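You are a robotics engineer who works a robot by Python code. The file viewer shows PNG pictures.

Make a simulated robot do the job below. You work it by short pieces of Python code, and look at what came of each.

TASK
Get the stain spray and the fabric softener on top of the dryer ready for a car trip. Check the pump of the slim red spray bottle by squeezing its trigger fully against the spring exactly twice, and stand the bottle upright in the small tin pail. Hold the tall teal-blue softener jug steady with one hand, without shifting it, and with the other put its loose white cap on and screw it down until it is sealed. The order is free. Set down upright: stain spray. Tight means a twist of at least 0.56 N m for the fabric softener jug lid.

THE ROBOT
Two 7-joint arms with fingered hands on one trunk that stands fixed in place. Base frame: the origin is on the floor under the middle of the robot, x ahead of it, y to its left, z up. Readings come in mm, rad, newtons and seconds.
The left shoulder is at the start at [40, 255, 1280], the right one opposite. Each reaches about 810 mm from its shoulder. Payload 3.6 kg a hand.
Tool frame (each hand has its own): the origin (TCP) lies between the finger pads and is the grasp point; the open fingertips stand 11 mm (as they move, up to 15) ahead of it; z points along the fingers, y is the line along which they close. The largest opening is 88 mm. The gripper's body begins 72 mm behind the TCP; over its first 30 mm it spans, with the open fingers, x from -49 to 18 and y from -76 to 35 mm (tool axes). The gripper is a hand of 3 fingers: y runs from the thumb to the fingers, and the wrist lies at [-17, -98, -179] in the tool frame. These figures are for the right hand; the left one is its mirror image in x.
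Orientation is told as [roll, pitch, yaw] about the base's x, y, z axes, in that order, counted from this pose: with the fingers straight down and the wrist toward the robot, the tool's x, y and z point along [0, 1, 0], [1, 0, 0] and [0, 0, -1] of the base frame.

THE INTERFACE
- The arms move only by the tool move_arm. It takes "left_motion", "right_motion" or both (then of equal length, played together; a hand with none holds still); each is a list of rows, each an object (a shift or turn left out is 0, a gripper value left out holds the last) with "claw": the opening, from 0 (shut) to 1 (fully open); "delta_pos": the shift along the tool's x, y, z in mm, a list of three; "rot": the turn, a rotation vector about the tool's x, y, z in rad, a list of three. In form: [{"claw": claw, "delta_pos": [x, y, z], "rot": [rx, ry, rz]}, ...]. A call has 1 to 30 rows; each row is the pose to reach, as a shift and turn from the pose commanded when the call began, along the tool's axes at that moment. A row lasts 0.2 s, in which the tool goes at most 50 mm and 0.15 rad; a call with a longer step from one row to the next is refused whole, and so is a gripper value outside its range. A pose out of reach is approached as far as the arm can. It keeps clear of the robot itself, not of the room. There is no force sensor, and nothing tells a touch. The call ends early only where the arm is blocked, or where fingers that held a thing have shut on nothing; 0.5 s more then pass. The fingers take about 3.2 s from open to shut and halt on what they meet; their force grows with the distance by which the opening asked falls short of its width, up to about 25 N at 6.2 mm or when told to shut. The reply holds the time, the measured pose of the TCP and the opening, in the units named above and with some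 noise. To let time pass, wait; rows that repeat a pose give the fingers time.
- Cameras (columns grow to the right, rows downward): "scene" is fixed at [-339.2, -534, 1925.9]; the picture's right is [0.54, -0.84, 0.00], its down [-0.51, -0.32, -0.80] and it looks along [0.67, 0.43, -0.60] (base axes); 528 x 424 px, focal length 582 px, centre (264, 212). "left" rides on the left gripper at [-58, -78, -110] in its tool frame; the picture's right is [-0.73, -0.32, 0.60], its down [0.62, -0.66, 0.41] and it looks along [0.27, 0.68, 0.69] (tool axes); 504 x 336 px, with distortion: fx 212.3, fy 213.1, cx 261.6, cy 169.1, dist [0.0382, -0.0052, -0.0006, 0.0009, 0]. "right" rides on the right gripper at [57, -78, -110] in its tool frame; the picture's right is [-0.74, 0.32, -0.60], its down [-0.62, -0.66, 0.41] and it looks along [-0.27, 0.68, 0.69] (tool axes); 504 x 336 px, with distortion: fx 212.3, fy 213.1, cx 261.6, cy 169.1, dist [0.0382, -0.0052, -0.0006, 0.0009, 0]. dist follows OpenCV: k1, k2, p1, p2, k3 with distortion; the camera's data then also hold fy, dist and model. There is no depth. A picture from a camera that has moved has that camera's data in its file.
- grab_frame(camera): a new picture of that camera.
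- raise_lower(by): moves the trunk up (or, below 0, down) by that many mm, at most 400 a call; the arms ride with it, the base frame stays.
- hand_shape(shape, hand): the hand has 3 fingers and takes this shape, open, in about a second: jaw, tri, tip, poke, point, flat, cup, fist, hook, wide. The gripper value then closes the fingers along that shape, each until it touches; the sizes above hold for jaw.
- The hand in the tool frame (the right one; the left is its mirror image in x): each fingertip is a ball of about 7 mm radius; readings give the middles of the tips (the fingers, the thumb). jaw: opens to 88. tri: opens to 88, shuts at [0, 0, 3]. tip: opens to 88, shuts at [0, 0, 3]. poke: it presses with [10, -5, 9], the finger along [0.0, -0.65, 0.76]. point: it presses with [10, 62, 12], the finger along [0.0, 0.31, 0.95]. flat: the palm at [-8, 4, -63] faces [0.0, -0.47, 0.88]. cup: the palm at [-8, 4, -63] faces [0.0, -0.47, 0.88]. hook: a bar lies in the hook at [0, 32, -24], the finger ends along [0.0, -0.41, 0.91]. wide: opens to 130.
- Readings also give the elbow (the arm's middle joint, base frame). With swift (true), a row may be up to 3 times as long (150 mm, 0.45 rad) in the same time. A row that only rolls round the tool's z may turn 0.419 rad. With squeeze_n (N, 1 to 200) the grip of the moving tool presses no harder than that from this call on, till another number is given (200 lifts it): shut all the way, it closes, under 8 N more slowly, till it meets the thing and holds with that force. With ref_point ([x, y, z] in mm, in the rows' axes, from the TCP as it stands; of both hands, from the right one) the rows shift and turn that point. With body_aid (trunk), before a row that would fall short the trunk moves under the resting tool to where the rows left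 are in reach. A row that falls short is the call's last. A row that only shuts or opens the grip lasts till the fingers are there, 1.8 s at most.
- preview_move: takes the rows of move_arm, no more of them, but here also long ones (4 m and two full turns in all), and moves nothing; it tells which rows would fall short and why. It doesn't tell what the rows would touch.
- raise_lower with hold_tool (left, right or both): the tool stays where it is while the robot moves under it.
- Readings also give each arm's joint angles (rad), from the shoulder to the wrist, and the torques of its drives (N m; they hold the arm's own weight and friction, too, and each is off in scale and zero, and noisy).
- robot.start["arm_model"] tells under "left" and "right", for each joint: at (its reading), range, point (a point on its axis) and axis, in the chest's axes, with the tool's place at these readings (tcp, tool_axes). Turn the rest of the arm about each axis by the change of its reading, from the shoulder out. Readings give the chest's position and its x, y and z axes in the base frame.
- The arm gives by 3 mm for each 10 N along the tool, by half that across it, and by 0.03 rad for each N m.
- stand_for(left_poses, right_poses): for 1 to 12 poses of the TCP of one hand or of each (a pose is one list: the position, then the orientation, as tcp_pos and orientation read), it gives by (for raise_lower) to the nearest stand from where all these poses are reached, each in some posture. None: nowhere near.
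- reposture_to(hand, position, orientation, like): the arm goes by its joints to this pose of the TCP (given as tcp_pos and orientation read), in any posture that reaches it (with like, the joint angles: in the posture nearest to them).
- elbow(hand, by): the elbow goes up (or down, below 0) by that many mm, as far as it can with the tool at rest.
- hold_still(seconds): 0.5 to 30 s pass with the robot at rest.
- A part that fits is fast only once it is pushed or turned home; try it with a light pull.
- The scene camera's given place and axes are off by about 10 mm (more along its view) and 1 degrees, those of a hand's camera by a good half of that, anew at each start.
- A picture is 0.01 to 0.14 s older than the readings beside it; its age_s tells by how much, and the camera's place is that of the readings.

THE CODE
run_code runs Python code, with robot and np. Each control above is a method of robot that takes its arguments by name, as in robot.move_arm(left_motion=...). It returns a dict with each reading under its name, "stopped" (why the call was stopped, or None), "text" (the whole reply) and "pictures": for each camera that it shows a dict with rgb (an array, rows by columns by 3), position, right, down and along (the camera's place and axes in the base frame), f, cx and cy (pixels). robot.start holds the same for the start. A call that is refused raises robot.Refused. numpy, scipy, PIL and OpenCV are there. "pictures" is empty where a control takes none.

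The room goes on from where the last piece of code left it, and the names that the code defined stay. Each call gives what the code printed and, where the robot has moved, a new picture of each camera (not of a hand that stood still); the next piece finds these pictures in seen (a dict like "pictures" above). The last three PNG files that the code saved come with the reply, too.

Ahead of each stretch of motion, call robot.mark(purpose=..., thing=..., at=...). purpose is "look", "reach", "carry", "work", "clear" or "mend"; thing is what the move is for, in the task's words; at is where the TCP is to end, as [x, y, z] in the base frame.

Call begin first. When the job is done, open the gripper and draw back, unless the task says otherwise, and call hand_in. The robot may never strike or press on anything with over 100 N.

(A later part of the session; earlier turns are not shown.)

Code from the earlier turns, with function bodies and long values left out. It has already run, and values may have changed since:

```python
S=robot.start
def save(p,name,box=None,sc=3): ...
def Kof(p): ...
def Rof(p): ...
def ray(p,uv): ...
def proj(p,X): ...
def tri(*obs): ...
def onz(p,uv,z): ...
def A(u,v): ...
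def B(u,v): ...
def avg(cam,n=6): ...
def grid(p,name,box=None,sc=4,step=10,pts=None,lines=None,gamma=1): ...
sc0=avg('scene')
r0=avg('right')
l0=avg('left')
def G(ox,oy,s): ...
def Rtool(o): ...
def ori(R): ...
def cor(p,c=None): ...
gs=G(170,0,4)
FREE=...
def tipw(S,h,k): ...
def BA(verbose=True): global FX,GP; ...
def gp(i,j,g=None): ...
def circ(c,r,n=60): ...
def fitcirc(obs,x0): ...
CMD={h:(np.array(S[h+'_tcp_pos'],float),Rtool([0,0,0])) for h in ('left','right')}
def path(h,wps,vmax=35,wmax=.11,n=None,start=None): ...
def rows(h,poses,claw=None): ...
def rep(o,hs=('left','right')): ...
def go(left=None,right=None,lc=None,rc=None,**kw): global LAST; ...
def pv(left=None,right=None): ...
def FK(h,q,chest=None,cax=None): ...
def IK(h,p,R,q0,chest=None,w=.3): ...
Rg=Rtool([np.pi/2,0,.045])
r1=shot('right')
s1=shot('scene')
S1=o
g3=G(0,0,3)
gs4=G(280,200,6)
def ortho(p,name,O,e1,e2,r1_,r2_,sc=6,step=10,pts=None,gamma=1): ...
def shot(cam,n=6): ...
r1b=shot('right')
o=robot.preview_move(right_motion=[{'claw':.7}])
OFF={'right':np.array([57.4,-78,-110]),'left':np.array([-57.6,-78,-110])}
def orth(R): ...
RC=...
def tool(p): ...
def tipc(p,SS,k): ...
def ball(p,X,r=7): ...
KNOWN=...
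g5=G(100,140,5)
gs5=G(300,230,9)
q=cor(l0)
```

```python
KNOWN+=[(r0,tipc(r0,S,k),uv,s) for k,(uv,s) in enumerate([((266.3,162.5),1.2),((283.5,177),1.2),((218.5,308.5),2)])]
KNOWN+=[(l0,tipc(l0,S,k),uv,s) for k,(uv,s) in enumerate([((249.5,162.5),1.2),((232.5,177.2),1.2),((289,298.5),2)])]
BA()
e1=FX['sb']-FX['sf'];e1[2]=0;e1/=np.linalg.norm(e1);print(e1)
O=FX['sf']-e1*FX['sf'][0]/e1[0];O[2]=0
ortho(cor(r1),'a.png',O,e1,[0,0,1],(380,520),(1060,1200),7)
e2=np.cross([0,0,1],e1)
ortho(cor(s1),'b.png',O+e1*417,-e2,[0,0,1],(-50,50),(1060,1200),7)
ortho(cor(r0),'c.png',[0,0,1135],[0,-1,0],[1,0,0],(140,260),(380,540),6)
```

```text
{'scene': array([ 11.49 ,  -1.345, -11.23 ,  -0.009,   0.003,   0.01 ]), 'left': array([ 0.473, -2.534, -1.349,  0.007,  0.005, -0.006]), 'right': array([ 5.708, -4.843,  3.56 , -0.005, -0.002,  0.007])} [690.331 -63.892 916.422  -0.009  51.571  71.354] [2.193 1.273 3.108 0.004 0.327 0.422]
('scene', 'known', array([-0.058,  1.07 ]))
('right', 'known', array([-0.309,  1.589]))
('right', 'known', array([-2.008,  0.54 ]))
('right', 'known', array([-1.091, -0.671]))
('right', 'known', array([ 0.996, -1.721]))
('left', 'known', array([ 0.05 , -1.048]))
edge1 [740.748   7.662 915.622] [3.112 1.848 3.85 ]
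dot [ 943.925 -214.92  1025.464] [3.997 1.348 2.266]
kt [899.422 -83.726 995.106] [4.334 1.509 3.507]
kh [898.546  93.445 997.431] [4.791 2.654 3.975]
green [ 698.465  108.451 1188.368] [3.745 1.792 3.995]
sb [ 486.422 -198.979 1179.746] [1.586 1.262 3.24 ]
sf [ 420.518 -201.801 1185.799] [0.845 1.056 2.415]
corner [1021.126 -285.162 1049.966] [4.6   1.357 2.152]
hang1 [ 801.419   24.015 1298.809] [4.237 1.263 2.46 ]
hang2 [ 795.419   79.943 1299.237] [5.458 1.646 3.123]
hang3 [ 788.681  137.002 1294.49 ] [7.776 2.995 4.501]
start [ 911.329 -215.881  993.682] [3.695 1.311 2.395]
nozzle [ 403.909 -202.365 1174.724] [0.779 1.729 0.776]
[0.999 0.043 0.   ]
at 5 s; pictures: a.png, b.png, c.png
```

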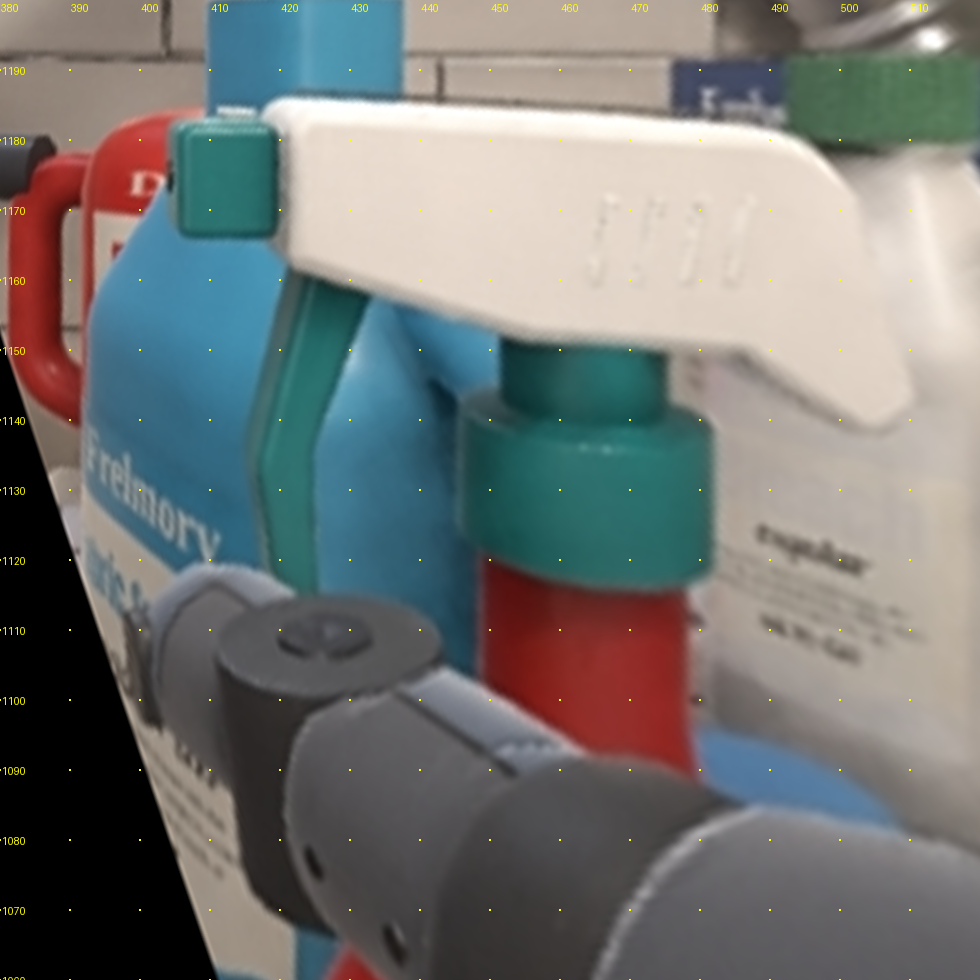

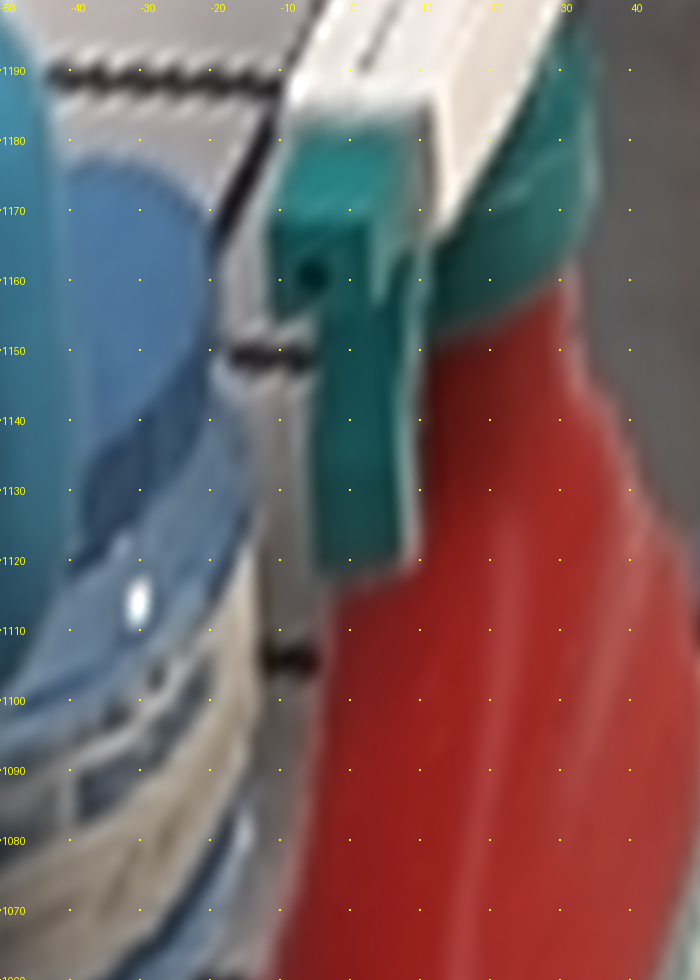

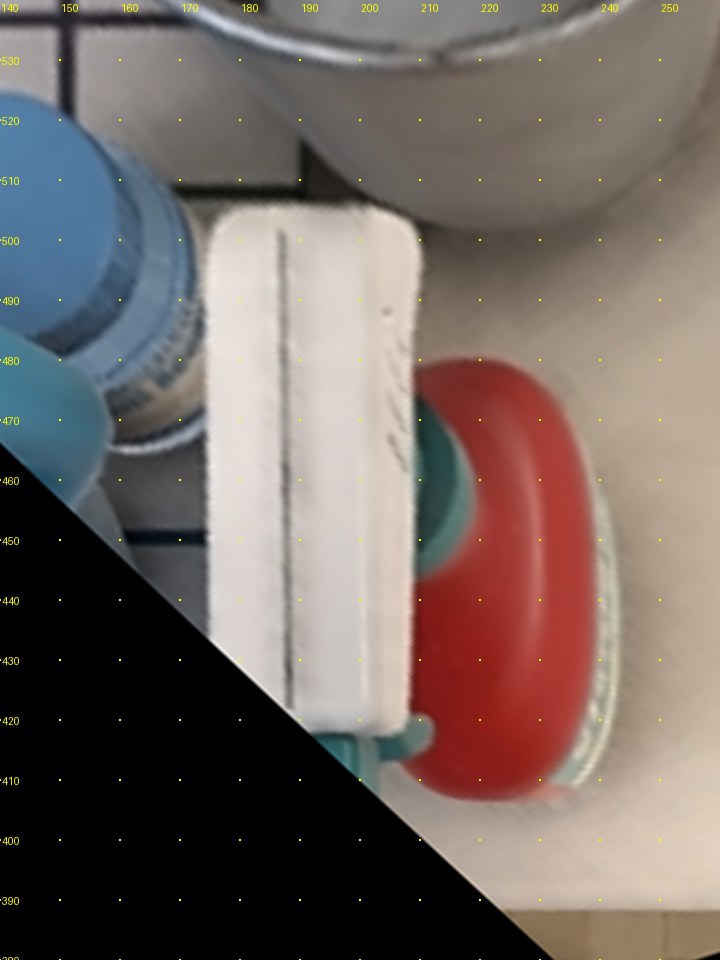

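```python
def err(p):
    t,R=tool(p);h=p['cam'];print('actual',t,ori(R),'err',t-CMD[h][0]);return t-CMD[h][0]
eR=err(r1)
tgt=np.array([447.5,-204.5,1122.5])
robot.mark(purpose='reach',thing='trigger of the slim red spray bottle',at=list(tgt))
ps=path('right',[(np.array([449,-235,1123.5])-eR,Rg),(tgt-eR,Rg)],vmax=14)
o=go(right=ps,rc=76/88);S2=o
r2=shot('right');s2=shot('scene');eR=err(r2)
tips=[tipc(r2,o,k) for k in range(3)];print(tips)
q=cor(r2);grid(q,'a.png',(110,100,350,336),4,lines=[ball(q,t) for t in tips])
q=cor(s2);grid(q,'b.png',(290,230,400,360),8,lines=[ball(q,t) for t in tips])
ortho(cor(r2),'c.png',O,e1,[0,0,1],(380,520),(1060,1200),7)
```

```text
actual [ 455.688 -264.444 1137.403] [1.565 0.002 0.04 ] err [1.688 0.556 2.403]
t 6.3 stopped None chest [23.8, -0.8, 1280.5]
right [444.1, -202.8, 1121.5] [1.565, 0.002, 0.04] w 75.5 tips [[10.5, 45.5, 3.2], [-9.6, 45.6, 3.0], [0.7, -45.8, 2.0]] 
  q [0.115, 0.845, -0.188, 1.979, -1.028, 0.565, -2.775] tau [3.63, 5.62, 5.02, 2.14, 0.27, -0.17, -0.02] elbow [81.9, -482.4, 1071.2]
actual [ 445.864 -203.687 1120.489] [1.564 0.003 0.039] err [0.052 1.369 0.391]
[array([ 491.228, -198.629, 1130.845]), array([ 491.286, -198.956, 1110.746]), array([ 400.022, -203.488, 1121.3  ])]
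at 6 s; pictures: scene, right, a.png, b.png, c.png
```

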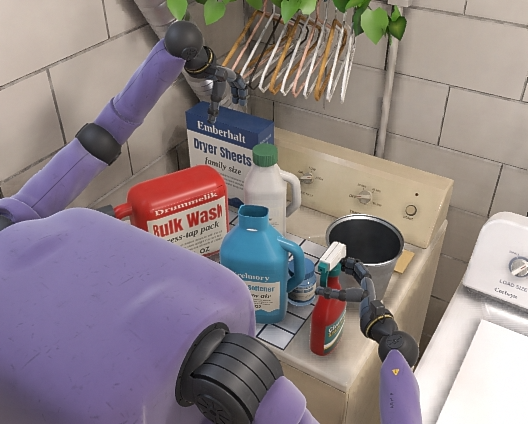

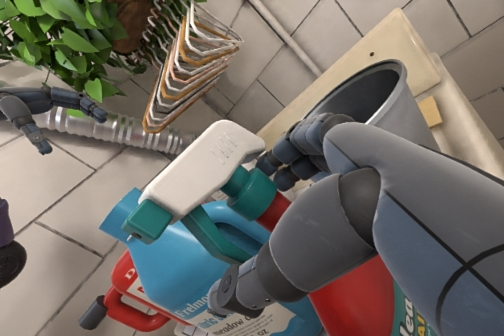

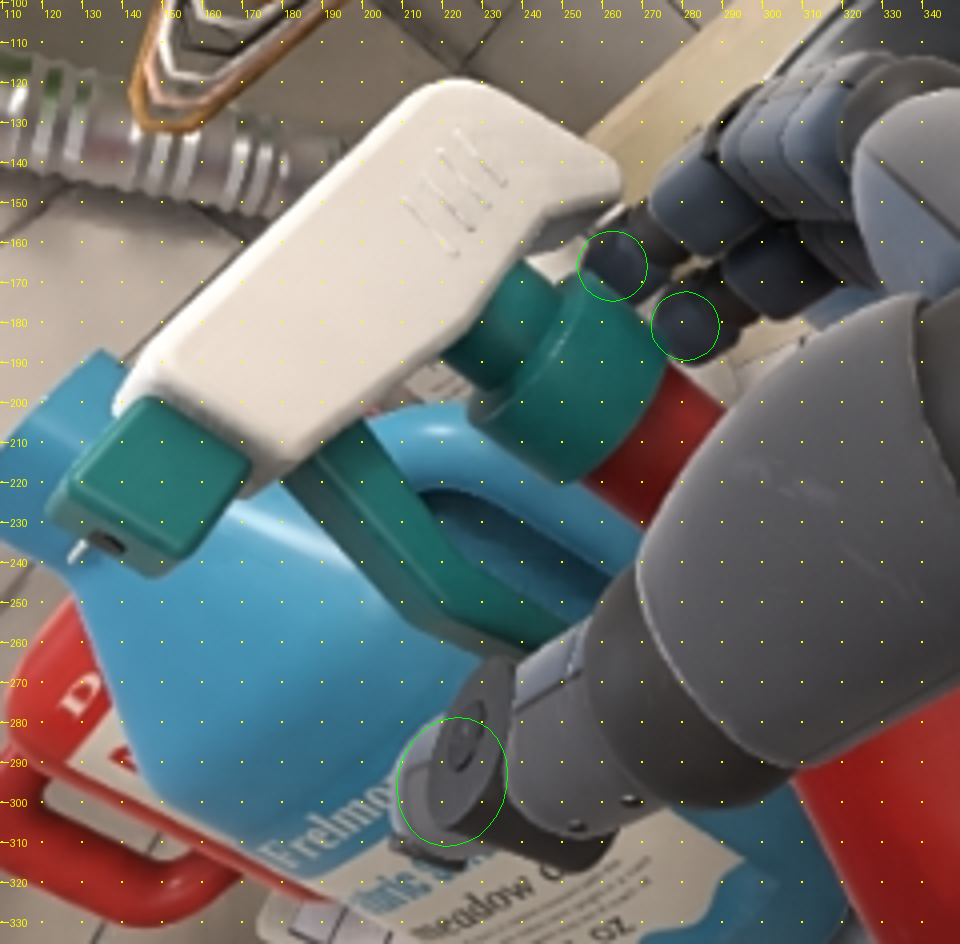

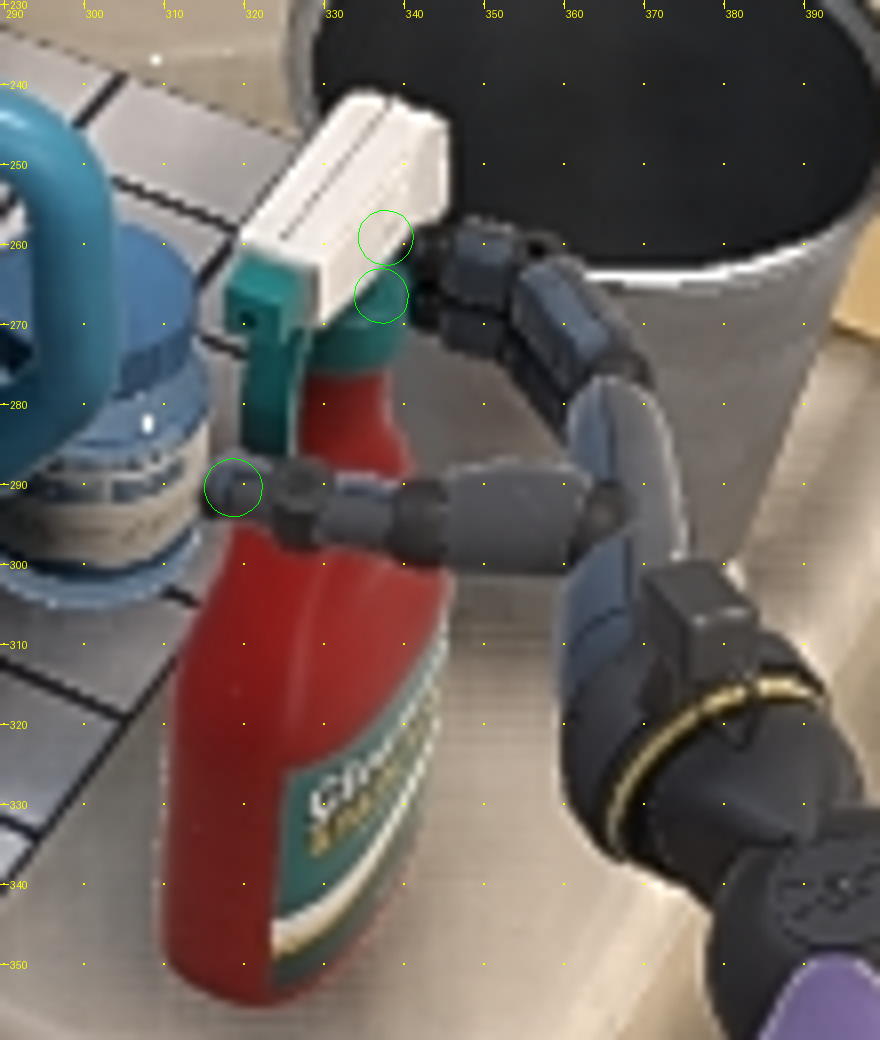

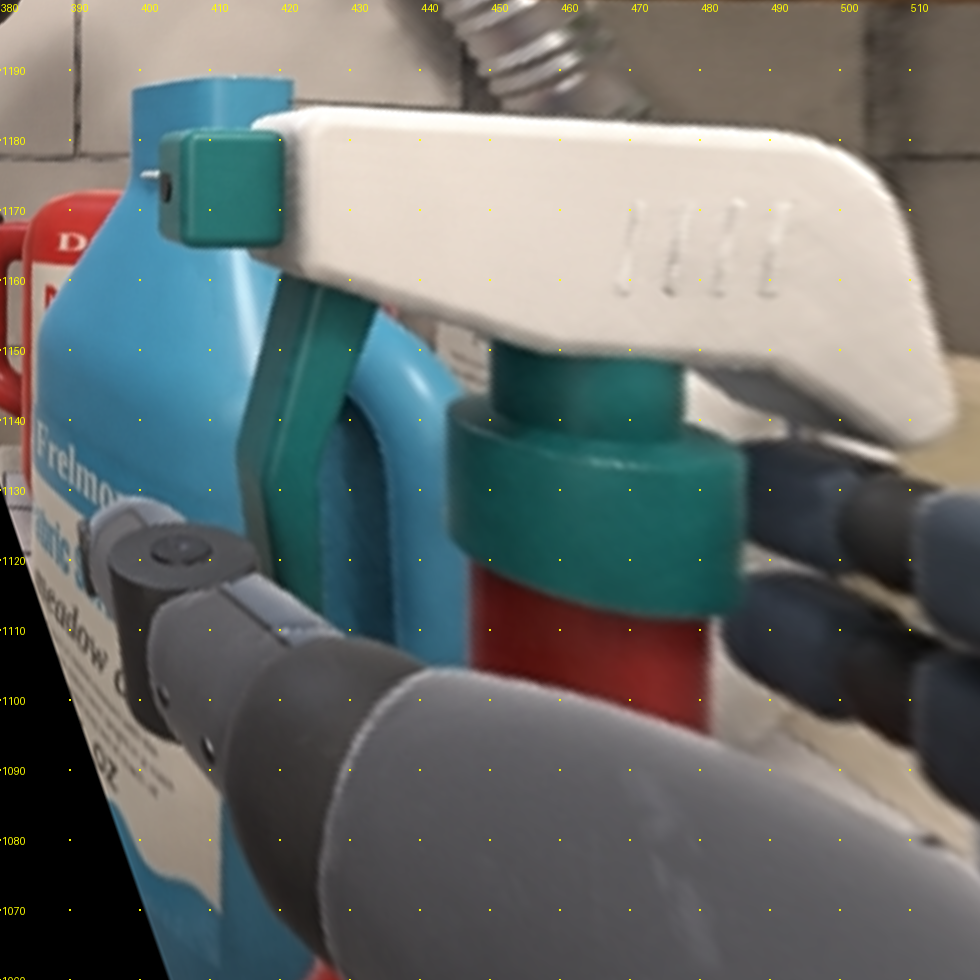

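```python
def sq(w):
    x=479.5-max(w,45)/2
    return np.array([x,-203.7+(x-446)*.043,1122.3])-eR
robot.mark(purpose='work',thing='trigger of the slim red spray bottle, first squeeze',at=list(sq(45)+eR))
ws=[71,66.5,62,58,54,50,46,42]
p0=CMD['right'][0]
ps=[(p0+(sq(62)-p0)/3,Rg),(p0+(sq(62)-p0)*2/3,Rg)]+[(sq(w),Rg) for w in ws[2:]]
o=go(right=ps,rc=[w/88 for w in ws]);S3=o
def spraypics(o):
    r=shot('right');s=shot('scene');err(r)
    tips=[tipc(r,o,k) for k in range(3)];print(tips)
    q=cor(r);grid(q,'a.png',(110,100,350,336),4,lines=[ball(q,t) for t in tips])
    q=cor(s);grid(q,'b.png',(290,230,400,360),8,lines=[ball(q,t) for t in tips])
    ortho(cor(r),'c.png',O,e1,[0,0,1],(380,520),(1060,1200),7)
    return r,s
r3,s3=spraypics(o)
```

```text
t 8.7 stopped None chest [23.7, -0.8, 1280.4]
right [455.8, -203.1, 1123.5] [1.566, 0.005, 0.043] w 43.3 tips [[10.4, 28.5, 3.1], [-9.8, 28.8, 2.7], [-0.7, -29.4, 2.1]] 
  q [0.161, 0.836, -0.211, 1.944, -1.035, 0.578, -2.765] tau [4.13, 5.11, 6.85, 1.49, 0.52, -0.28, -0.1] elbow [93.8, -481.7, 1068.4]
actual [ 456.051 -202.861 1122.991] [1.565 0.002 0.041] err [-0.897  1.734  1.082]
[array([ 484.421, -198.542, 1133.312]), array([ 484.699, -199.05 , 1113.115]), array([ 426.589, -201.964, 1122.34 ])]
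at 9 s; pictures: scene, right, a.png, b.png, c.png
```

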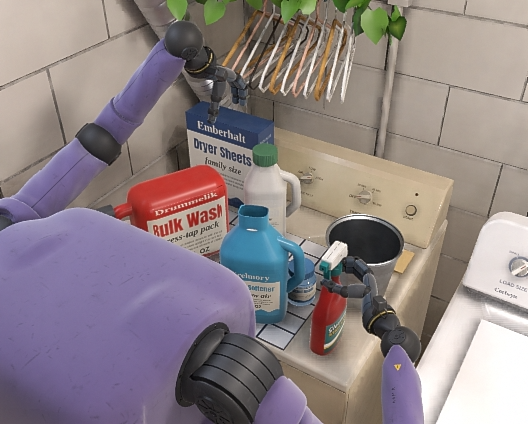

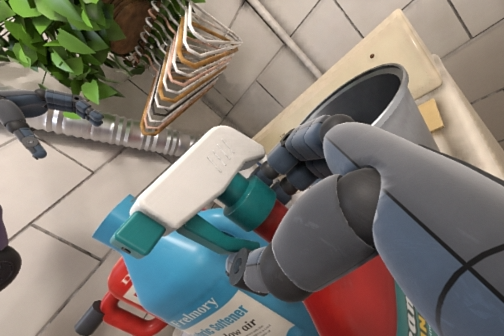

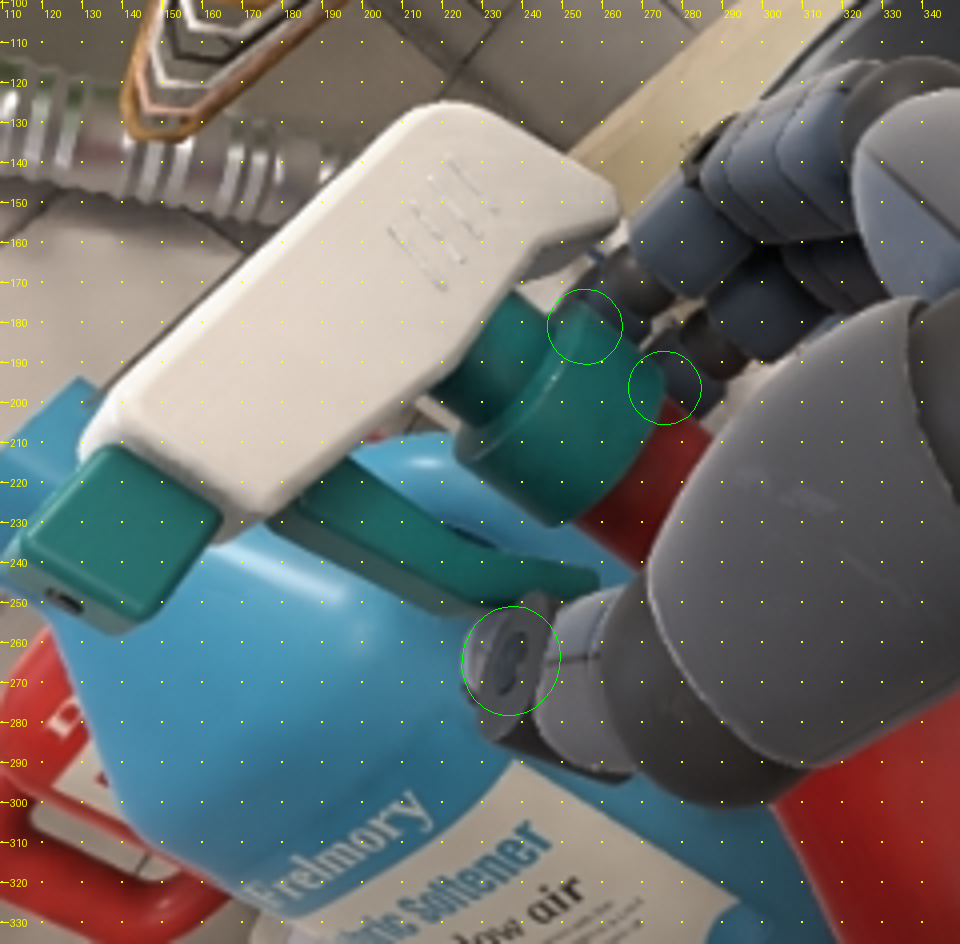

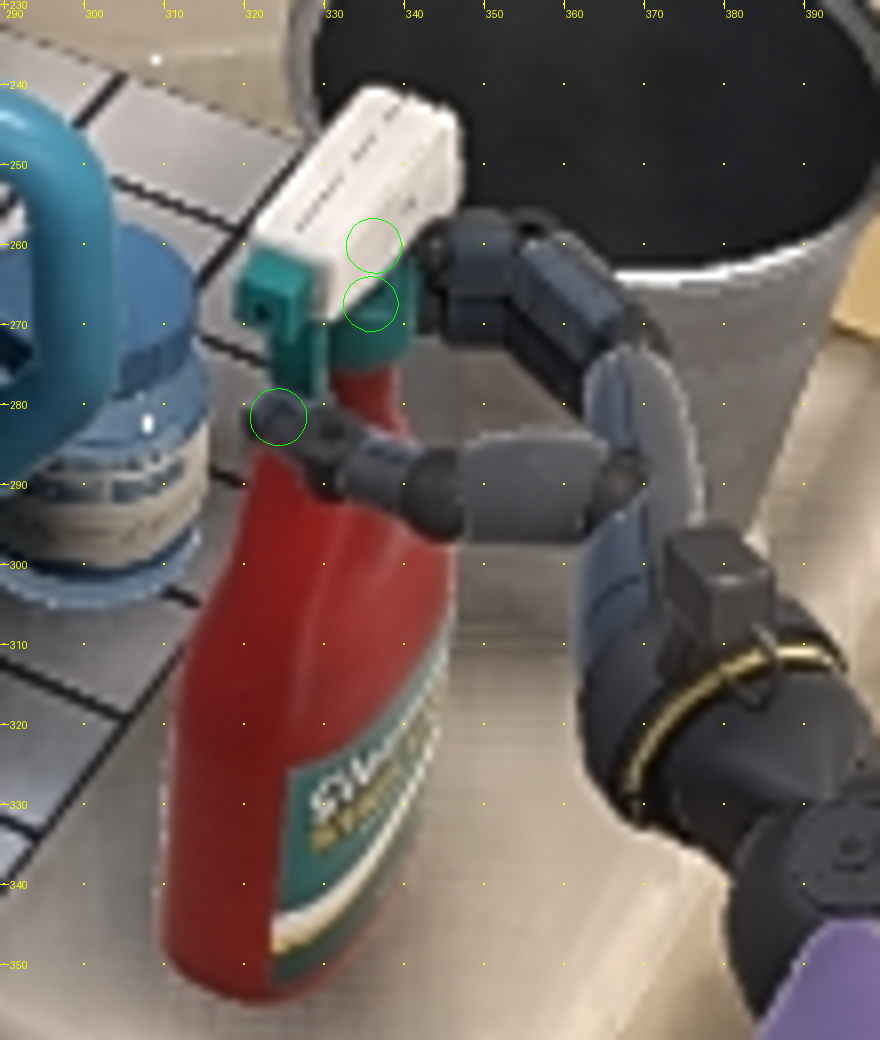

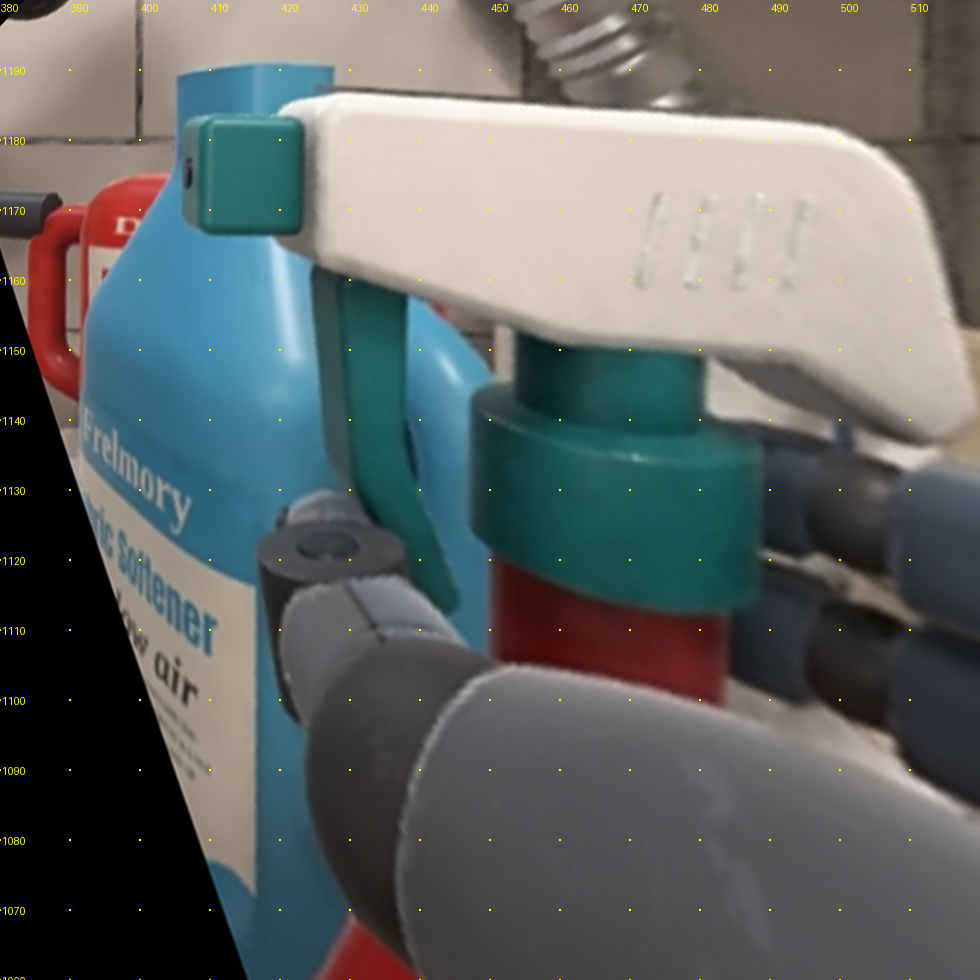

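```python
p0=CMD['right'][0]
o=go(right=[(p0,Rg)]*2,rc=[37/88,32/88]);S4=o
r4,s4=spraypics(o)
```

```text
t 9.7 stopped None chest [23.7, -0.8, 1280.4]
right [455.7, -203.2, 1123.2] [1.572, 0.001, 0.042] w 36.3 tips [[10.8, 27.4, 3.3], [-10.1, 27.3, 3.2], [-1.4, -28.4, 3.7]] 
  q [0.157, 0.829, -0.206, 1.943, -1.03, 0.583, -2.773] tau [4.78, 5.43, 6.59, 2.07, 0.55, -0.41, -0.1] elbow [88.6, -480.8, 1069.2]
actual [ 455.252 -201.814 1122.969] [1.57  0.001 0.041] err [-1.696  2.781  1.06 ]
[array([ 482.507, -197.389, 1133.735]), array([ 482.386, -197.501, 1112.835]), array([ 426.723, -199.283, 1121.602])]
at 10 s; pictures: scene, right, a.png, b.png, c.png
```

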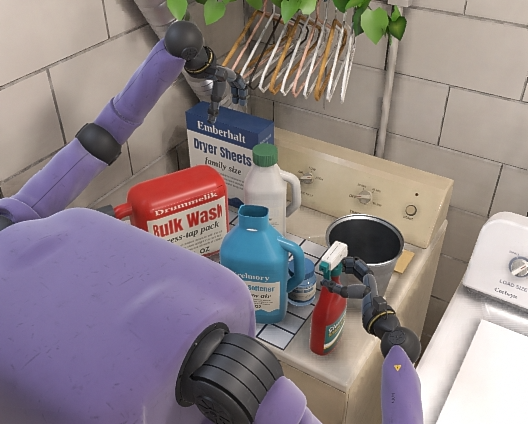

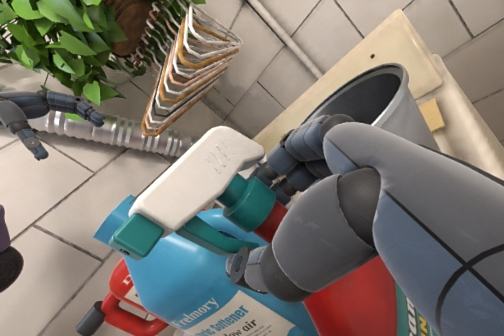

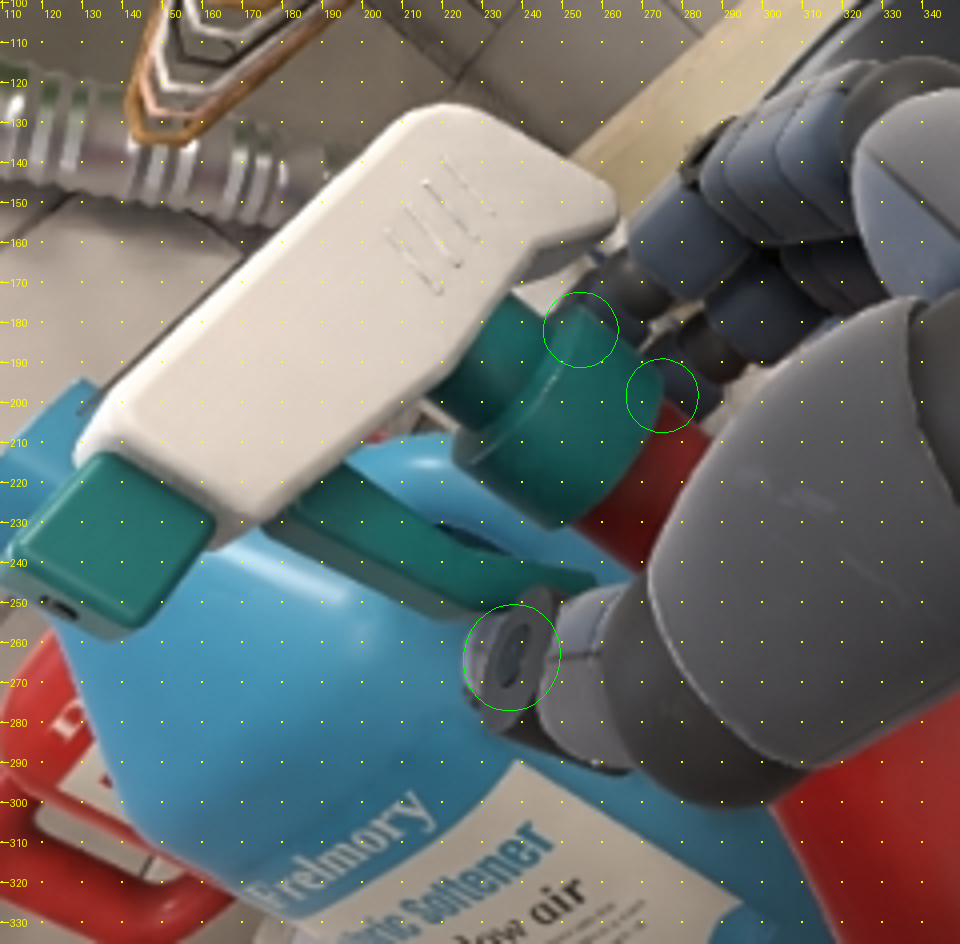

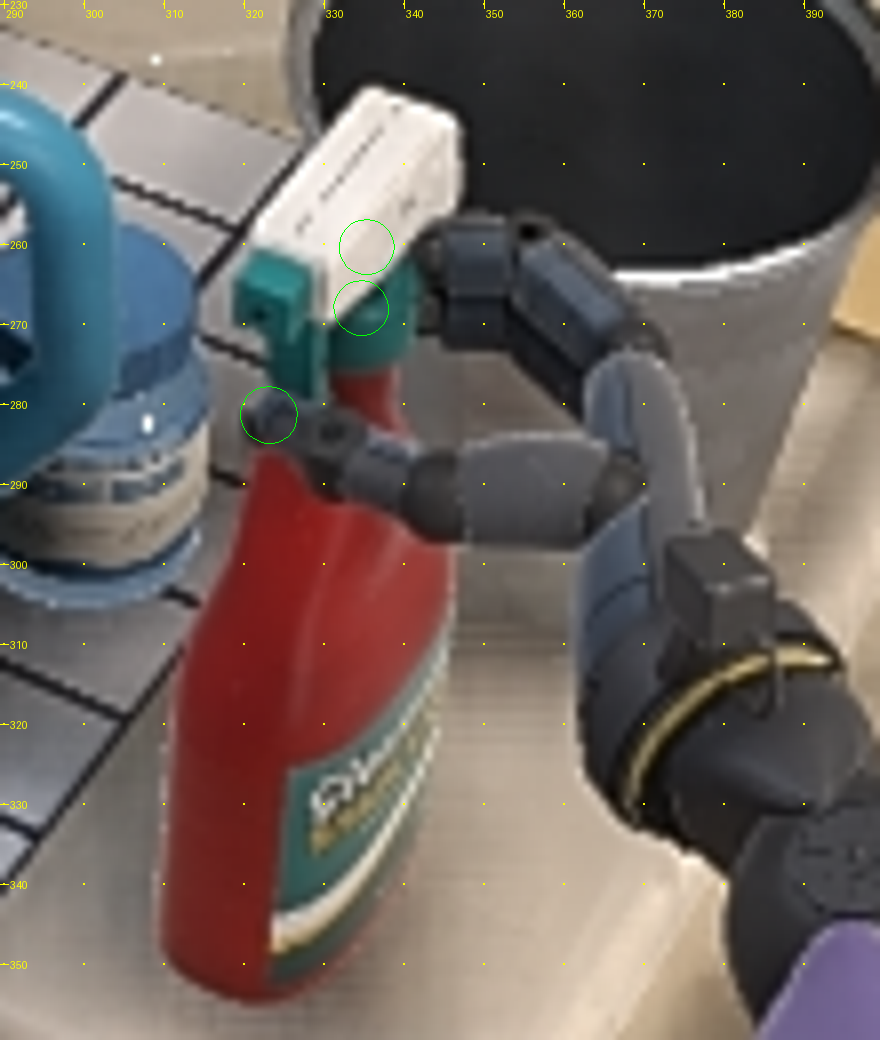

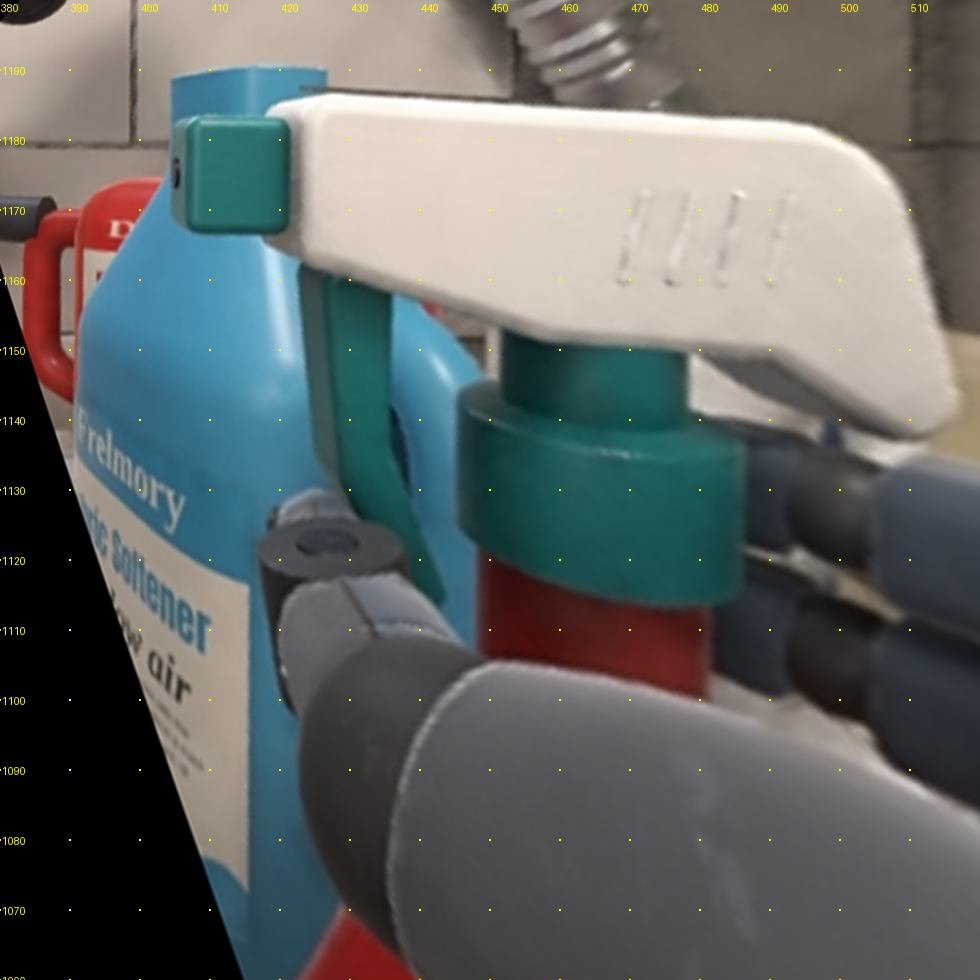

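```python
robot.mark(purpose='work',thing='trigger of the slim red spray bottle, let it spring back',at=list(sq(63)+eR))
ws=[37,42,46,50,54,58,63,68]
ps=[(sq(min(w+2,63)),Rg) for w in ws]
o=go(right=ps,rc=[w/88 for w in ws]);S5=o
r5,s5=spraypics(o)
```

```text
t 11.7 stopped None chest [23.8, -0.7, 1280.5]
right [447.0, -203.8, 1122.6] [1.571, 0.001, 0.042] w 71.3 tips [[10.1, 41.0, 3.9], [-10.0, 41.2, 4.1], [-1.4, -43.1, 2.7]] 
  q [0.115, 0.836, -0.182, 1.972, -1.025, 0.576, -2.78] tau [3.83, 5.07, 5.34, 2.14, 0.4, -0.11, -0.14] elbow [83.6, -481.1, 1068.9]
actual [ 446.455 -203.622 1122.184] [ 1.57  -0.002  0.042] err [-1.494  1.361  0.276]
[array([ 487.241, -198.01 , 1132.343]), array([ 487.465, -197.826, 1112.243]), array([ 403.282, -202.716, 1120.715])]
at 12 s; pictures: scene, right, a.png, b.png, c.png
```

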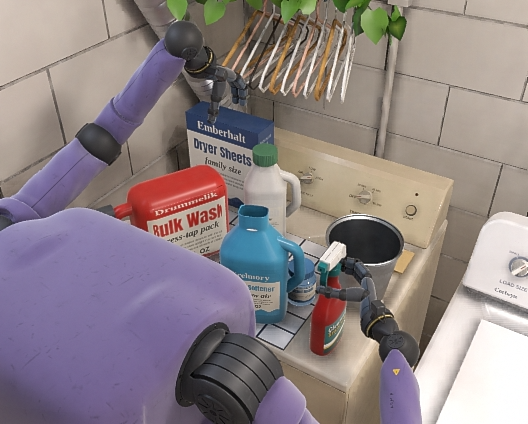

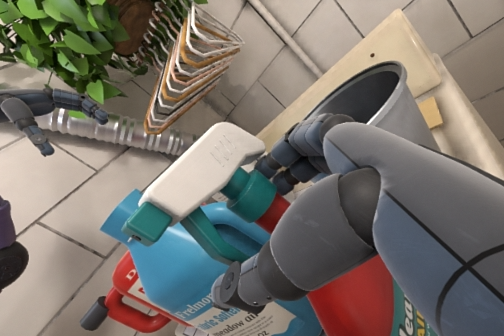

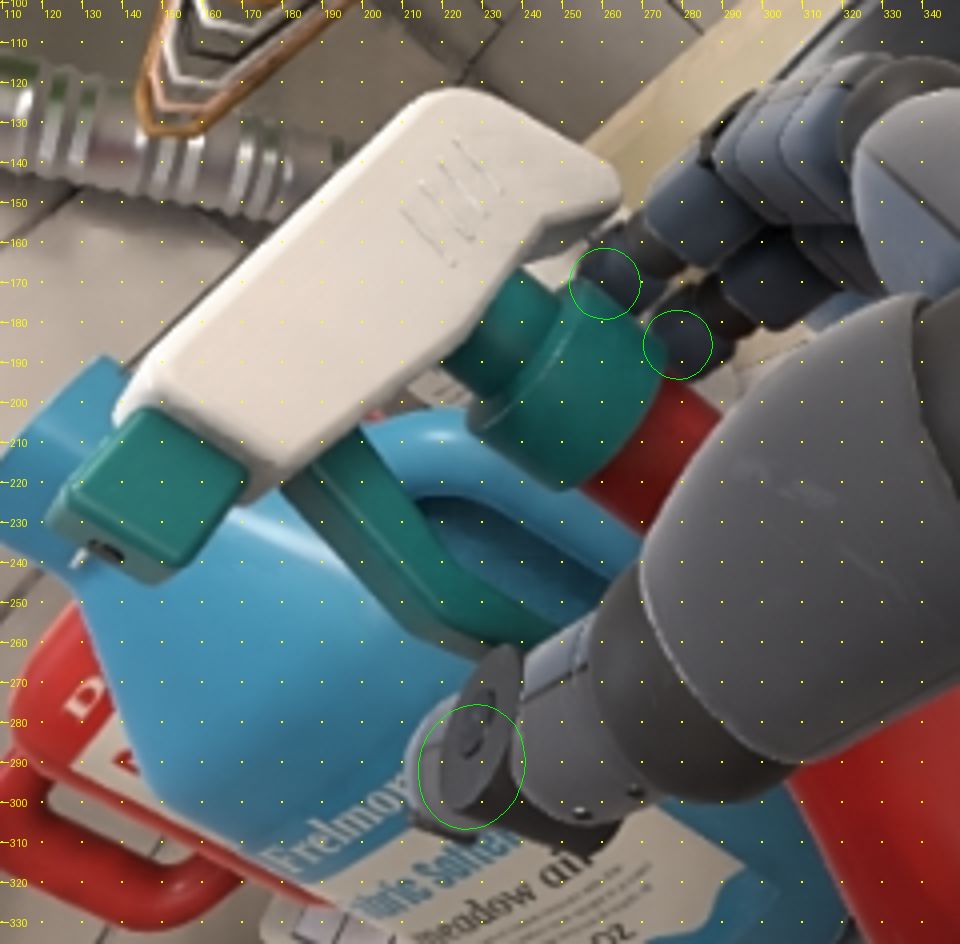

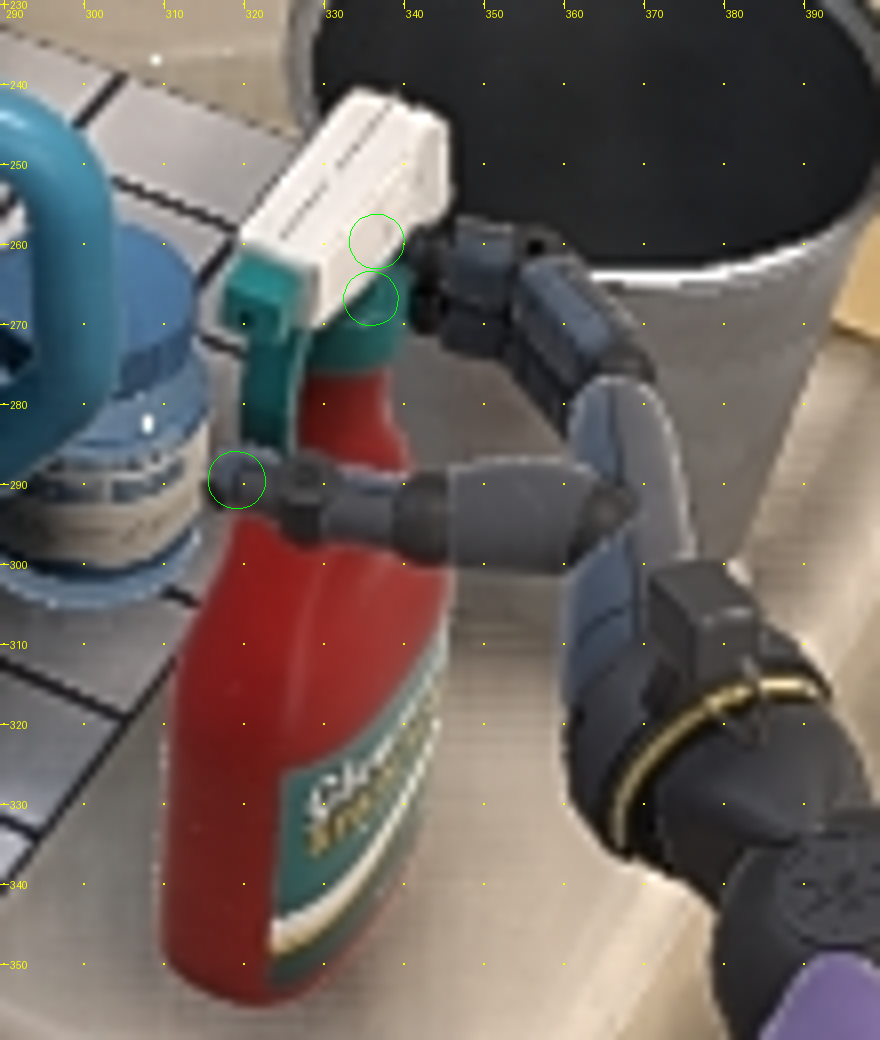

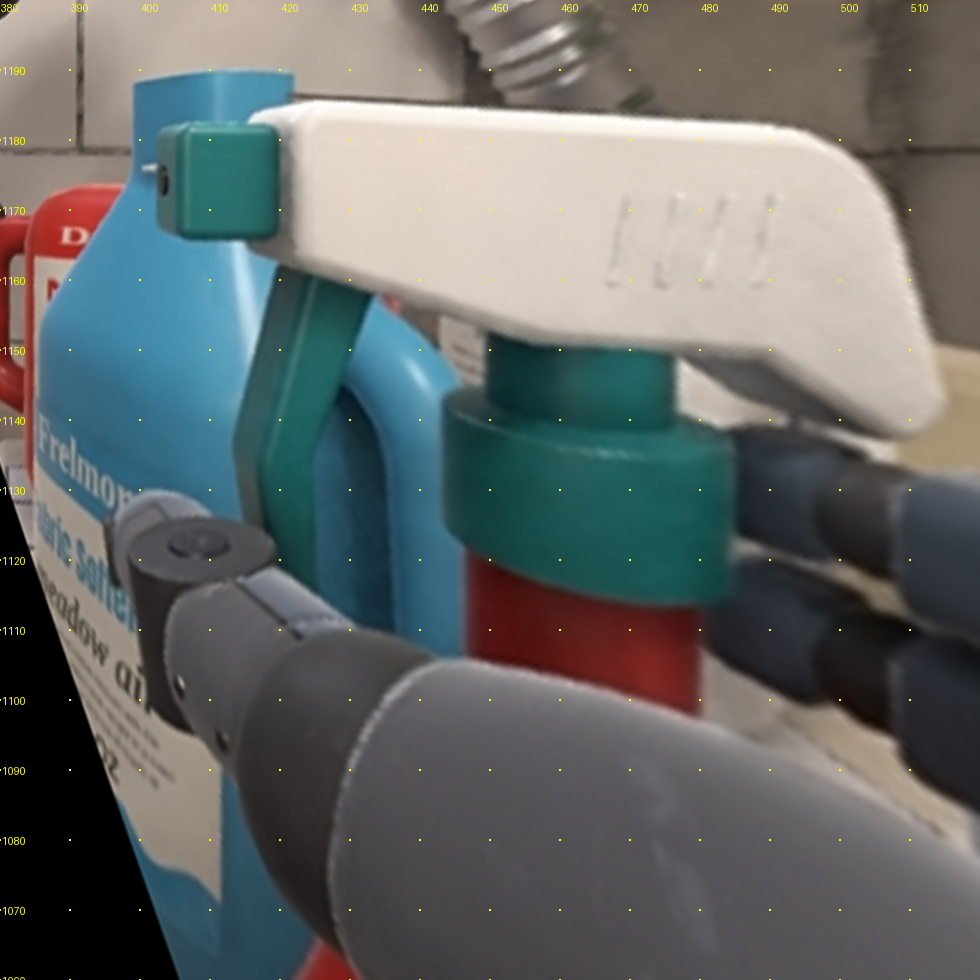

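```python
def sq(w):
    x=478.5-max(w,45)/2
    return np.array([x,-203.2+(x-446)*.043,1122.3])-eR
robot.mark(purpose='work',thing='trigger of the slim red spray bottle, second squeeze',at=list(sq(45)+eR))
ws=[63,58,54,50,46,42,37,32]
o=go(right=[(sq(w+1),Rg) for w in ws],rc=[w/88 for w in ws]);S6=o
r6,s6=spraypics(o)
```

```text
t 14.4 stopped None chest [24.0, -0.8, 1280.4]
right [454.7, -202.3, 1121.5] [1.571, 0.001, 0.042] w 36.9 tips [[10.4, 27.6, 2.8], [-10.1, 27.2, 2.7], [-1.9, -29.7, 2.0]] 
  q [0.154, 0.826, -0.202, 1.944, -1.033, 0.583, -2.773] tau [4.63, 4.97, 7.39, 2.44, 0.68, -0.33, -0.04] elbow [91.9, -480.3, 1067.0]
actual [ 454.44  -202.405 1122.831] [ 1.569 -0.002  0.041] err [-1.508  1.734  0.922]
[array([ 481.88 , -198.453, 1133.282]), array([ 481.528, -198.61 , 1112.781]), array([ 424.687, -201.63 , 1120.866])]
at 14 s; pictures: scene, right, a.png, b.png, c.png
```

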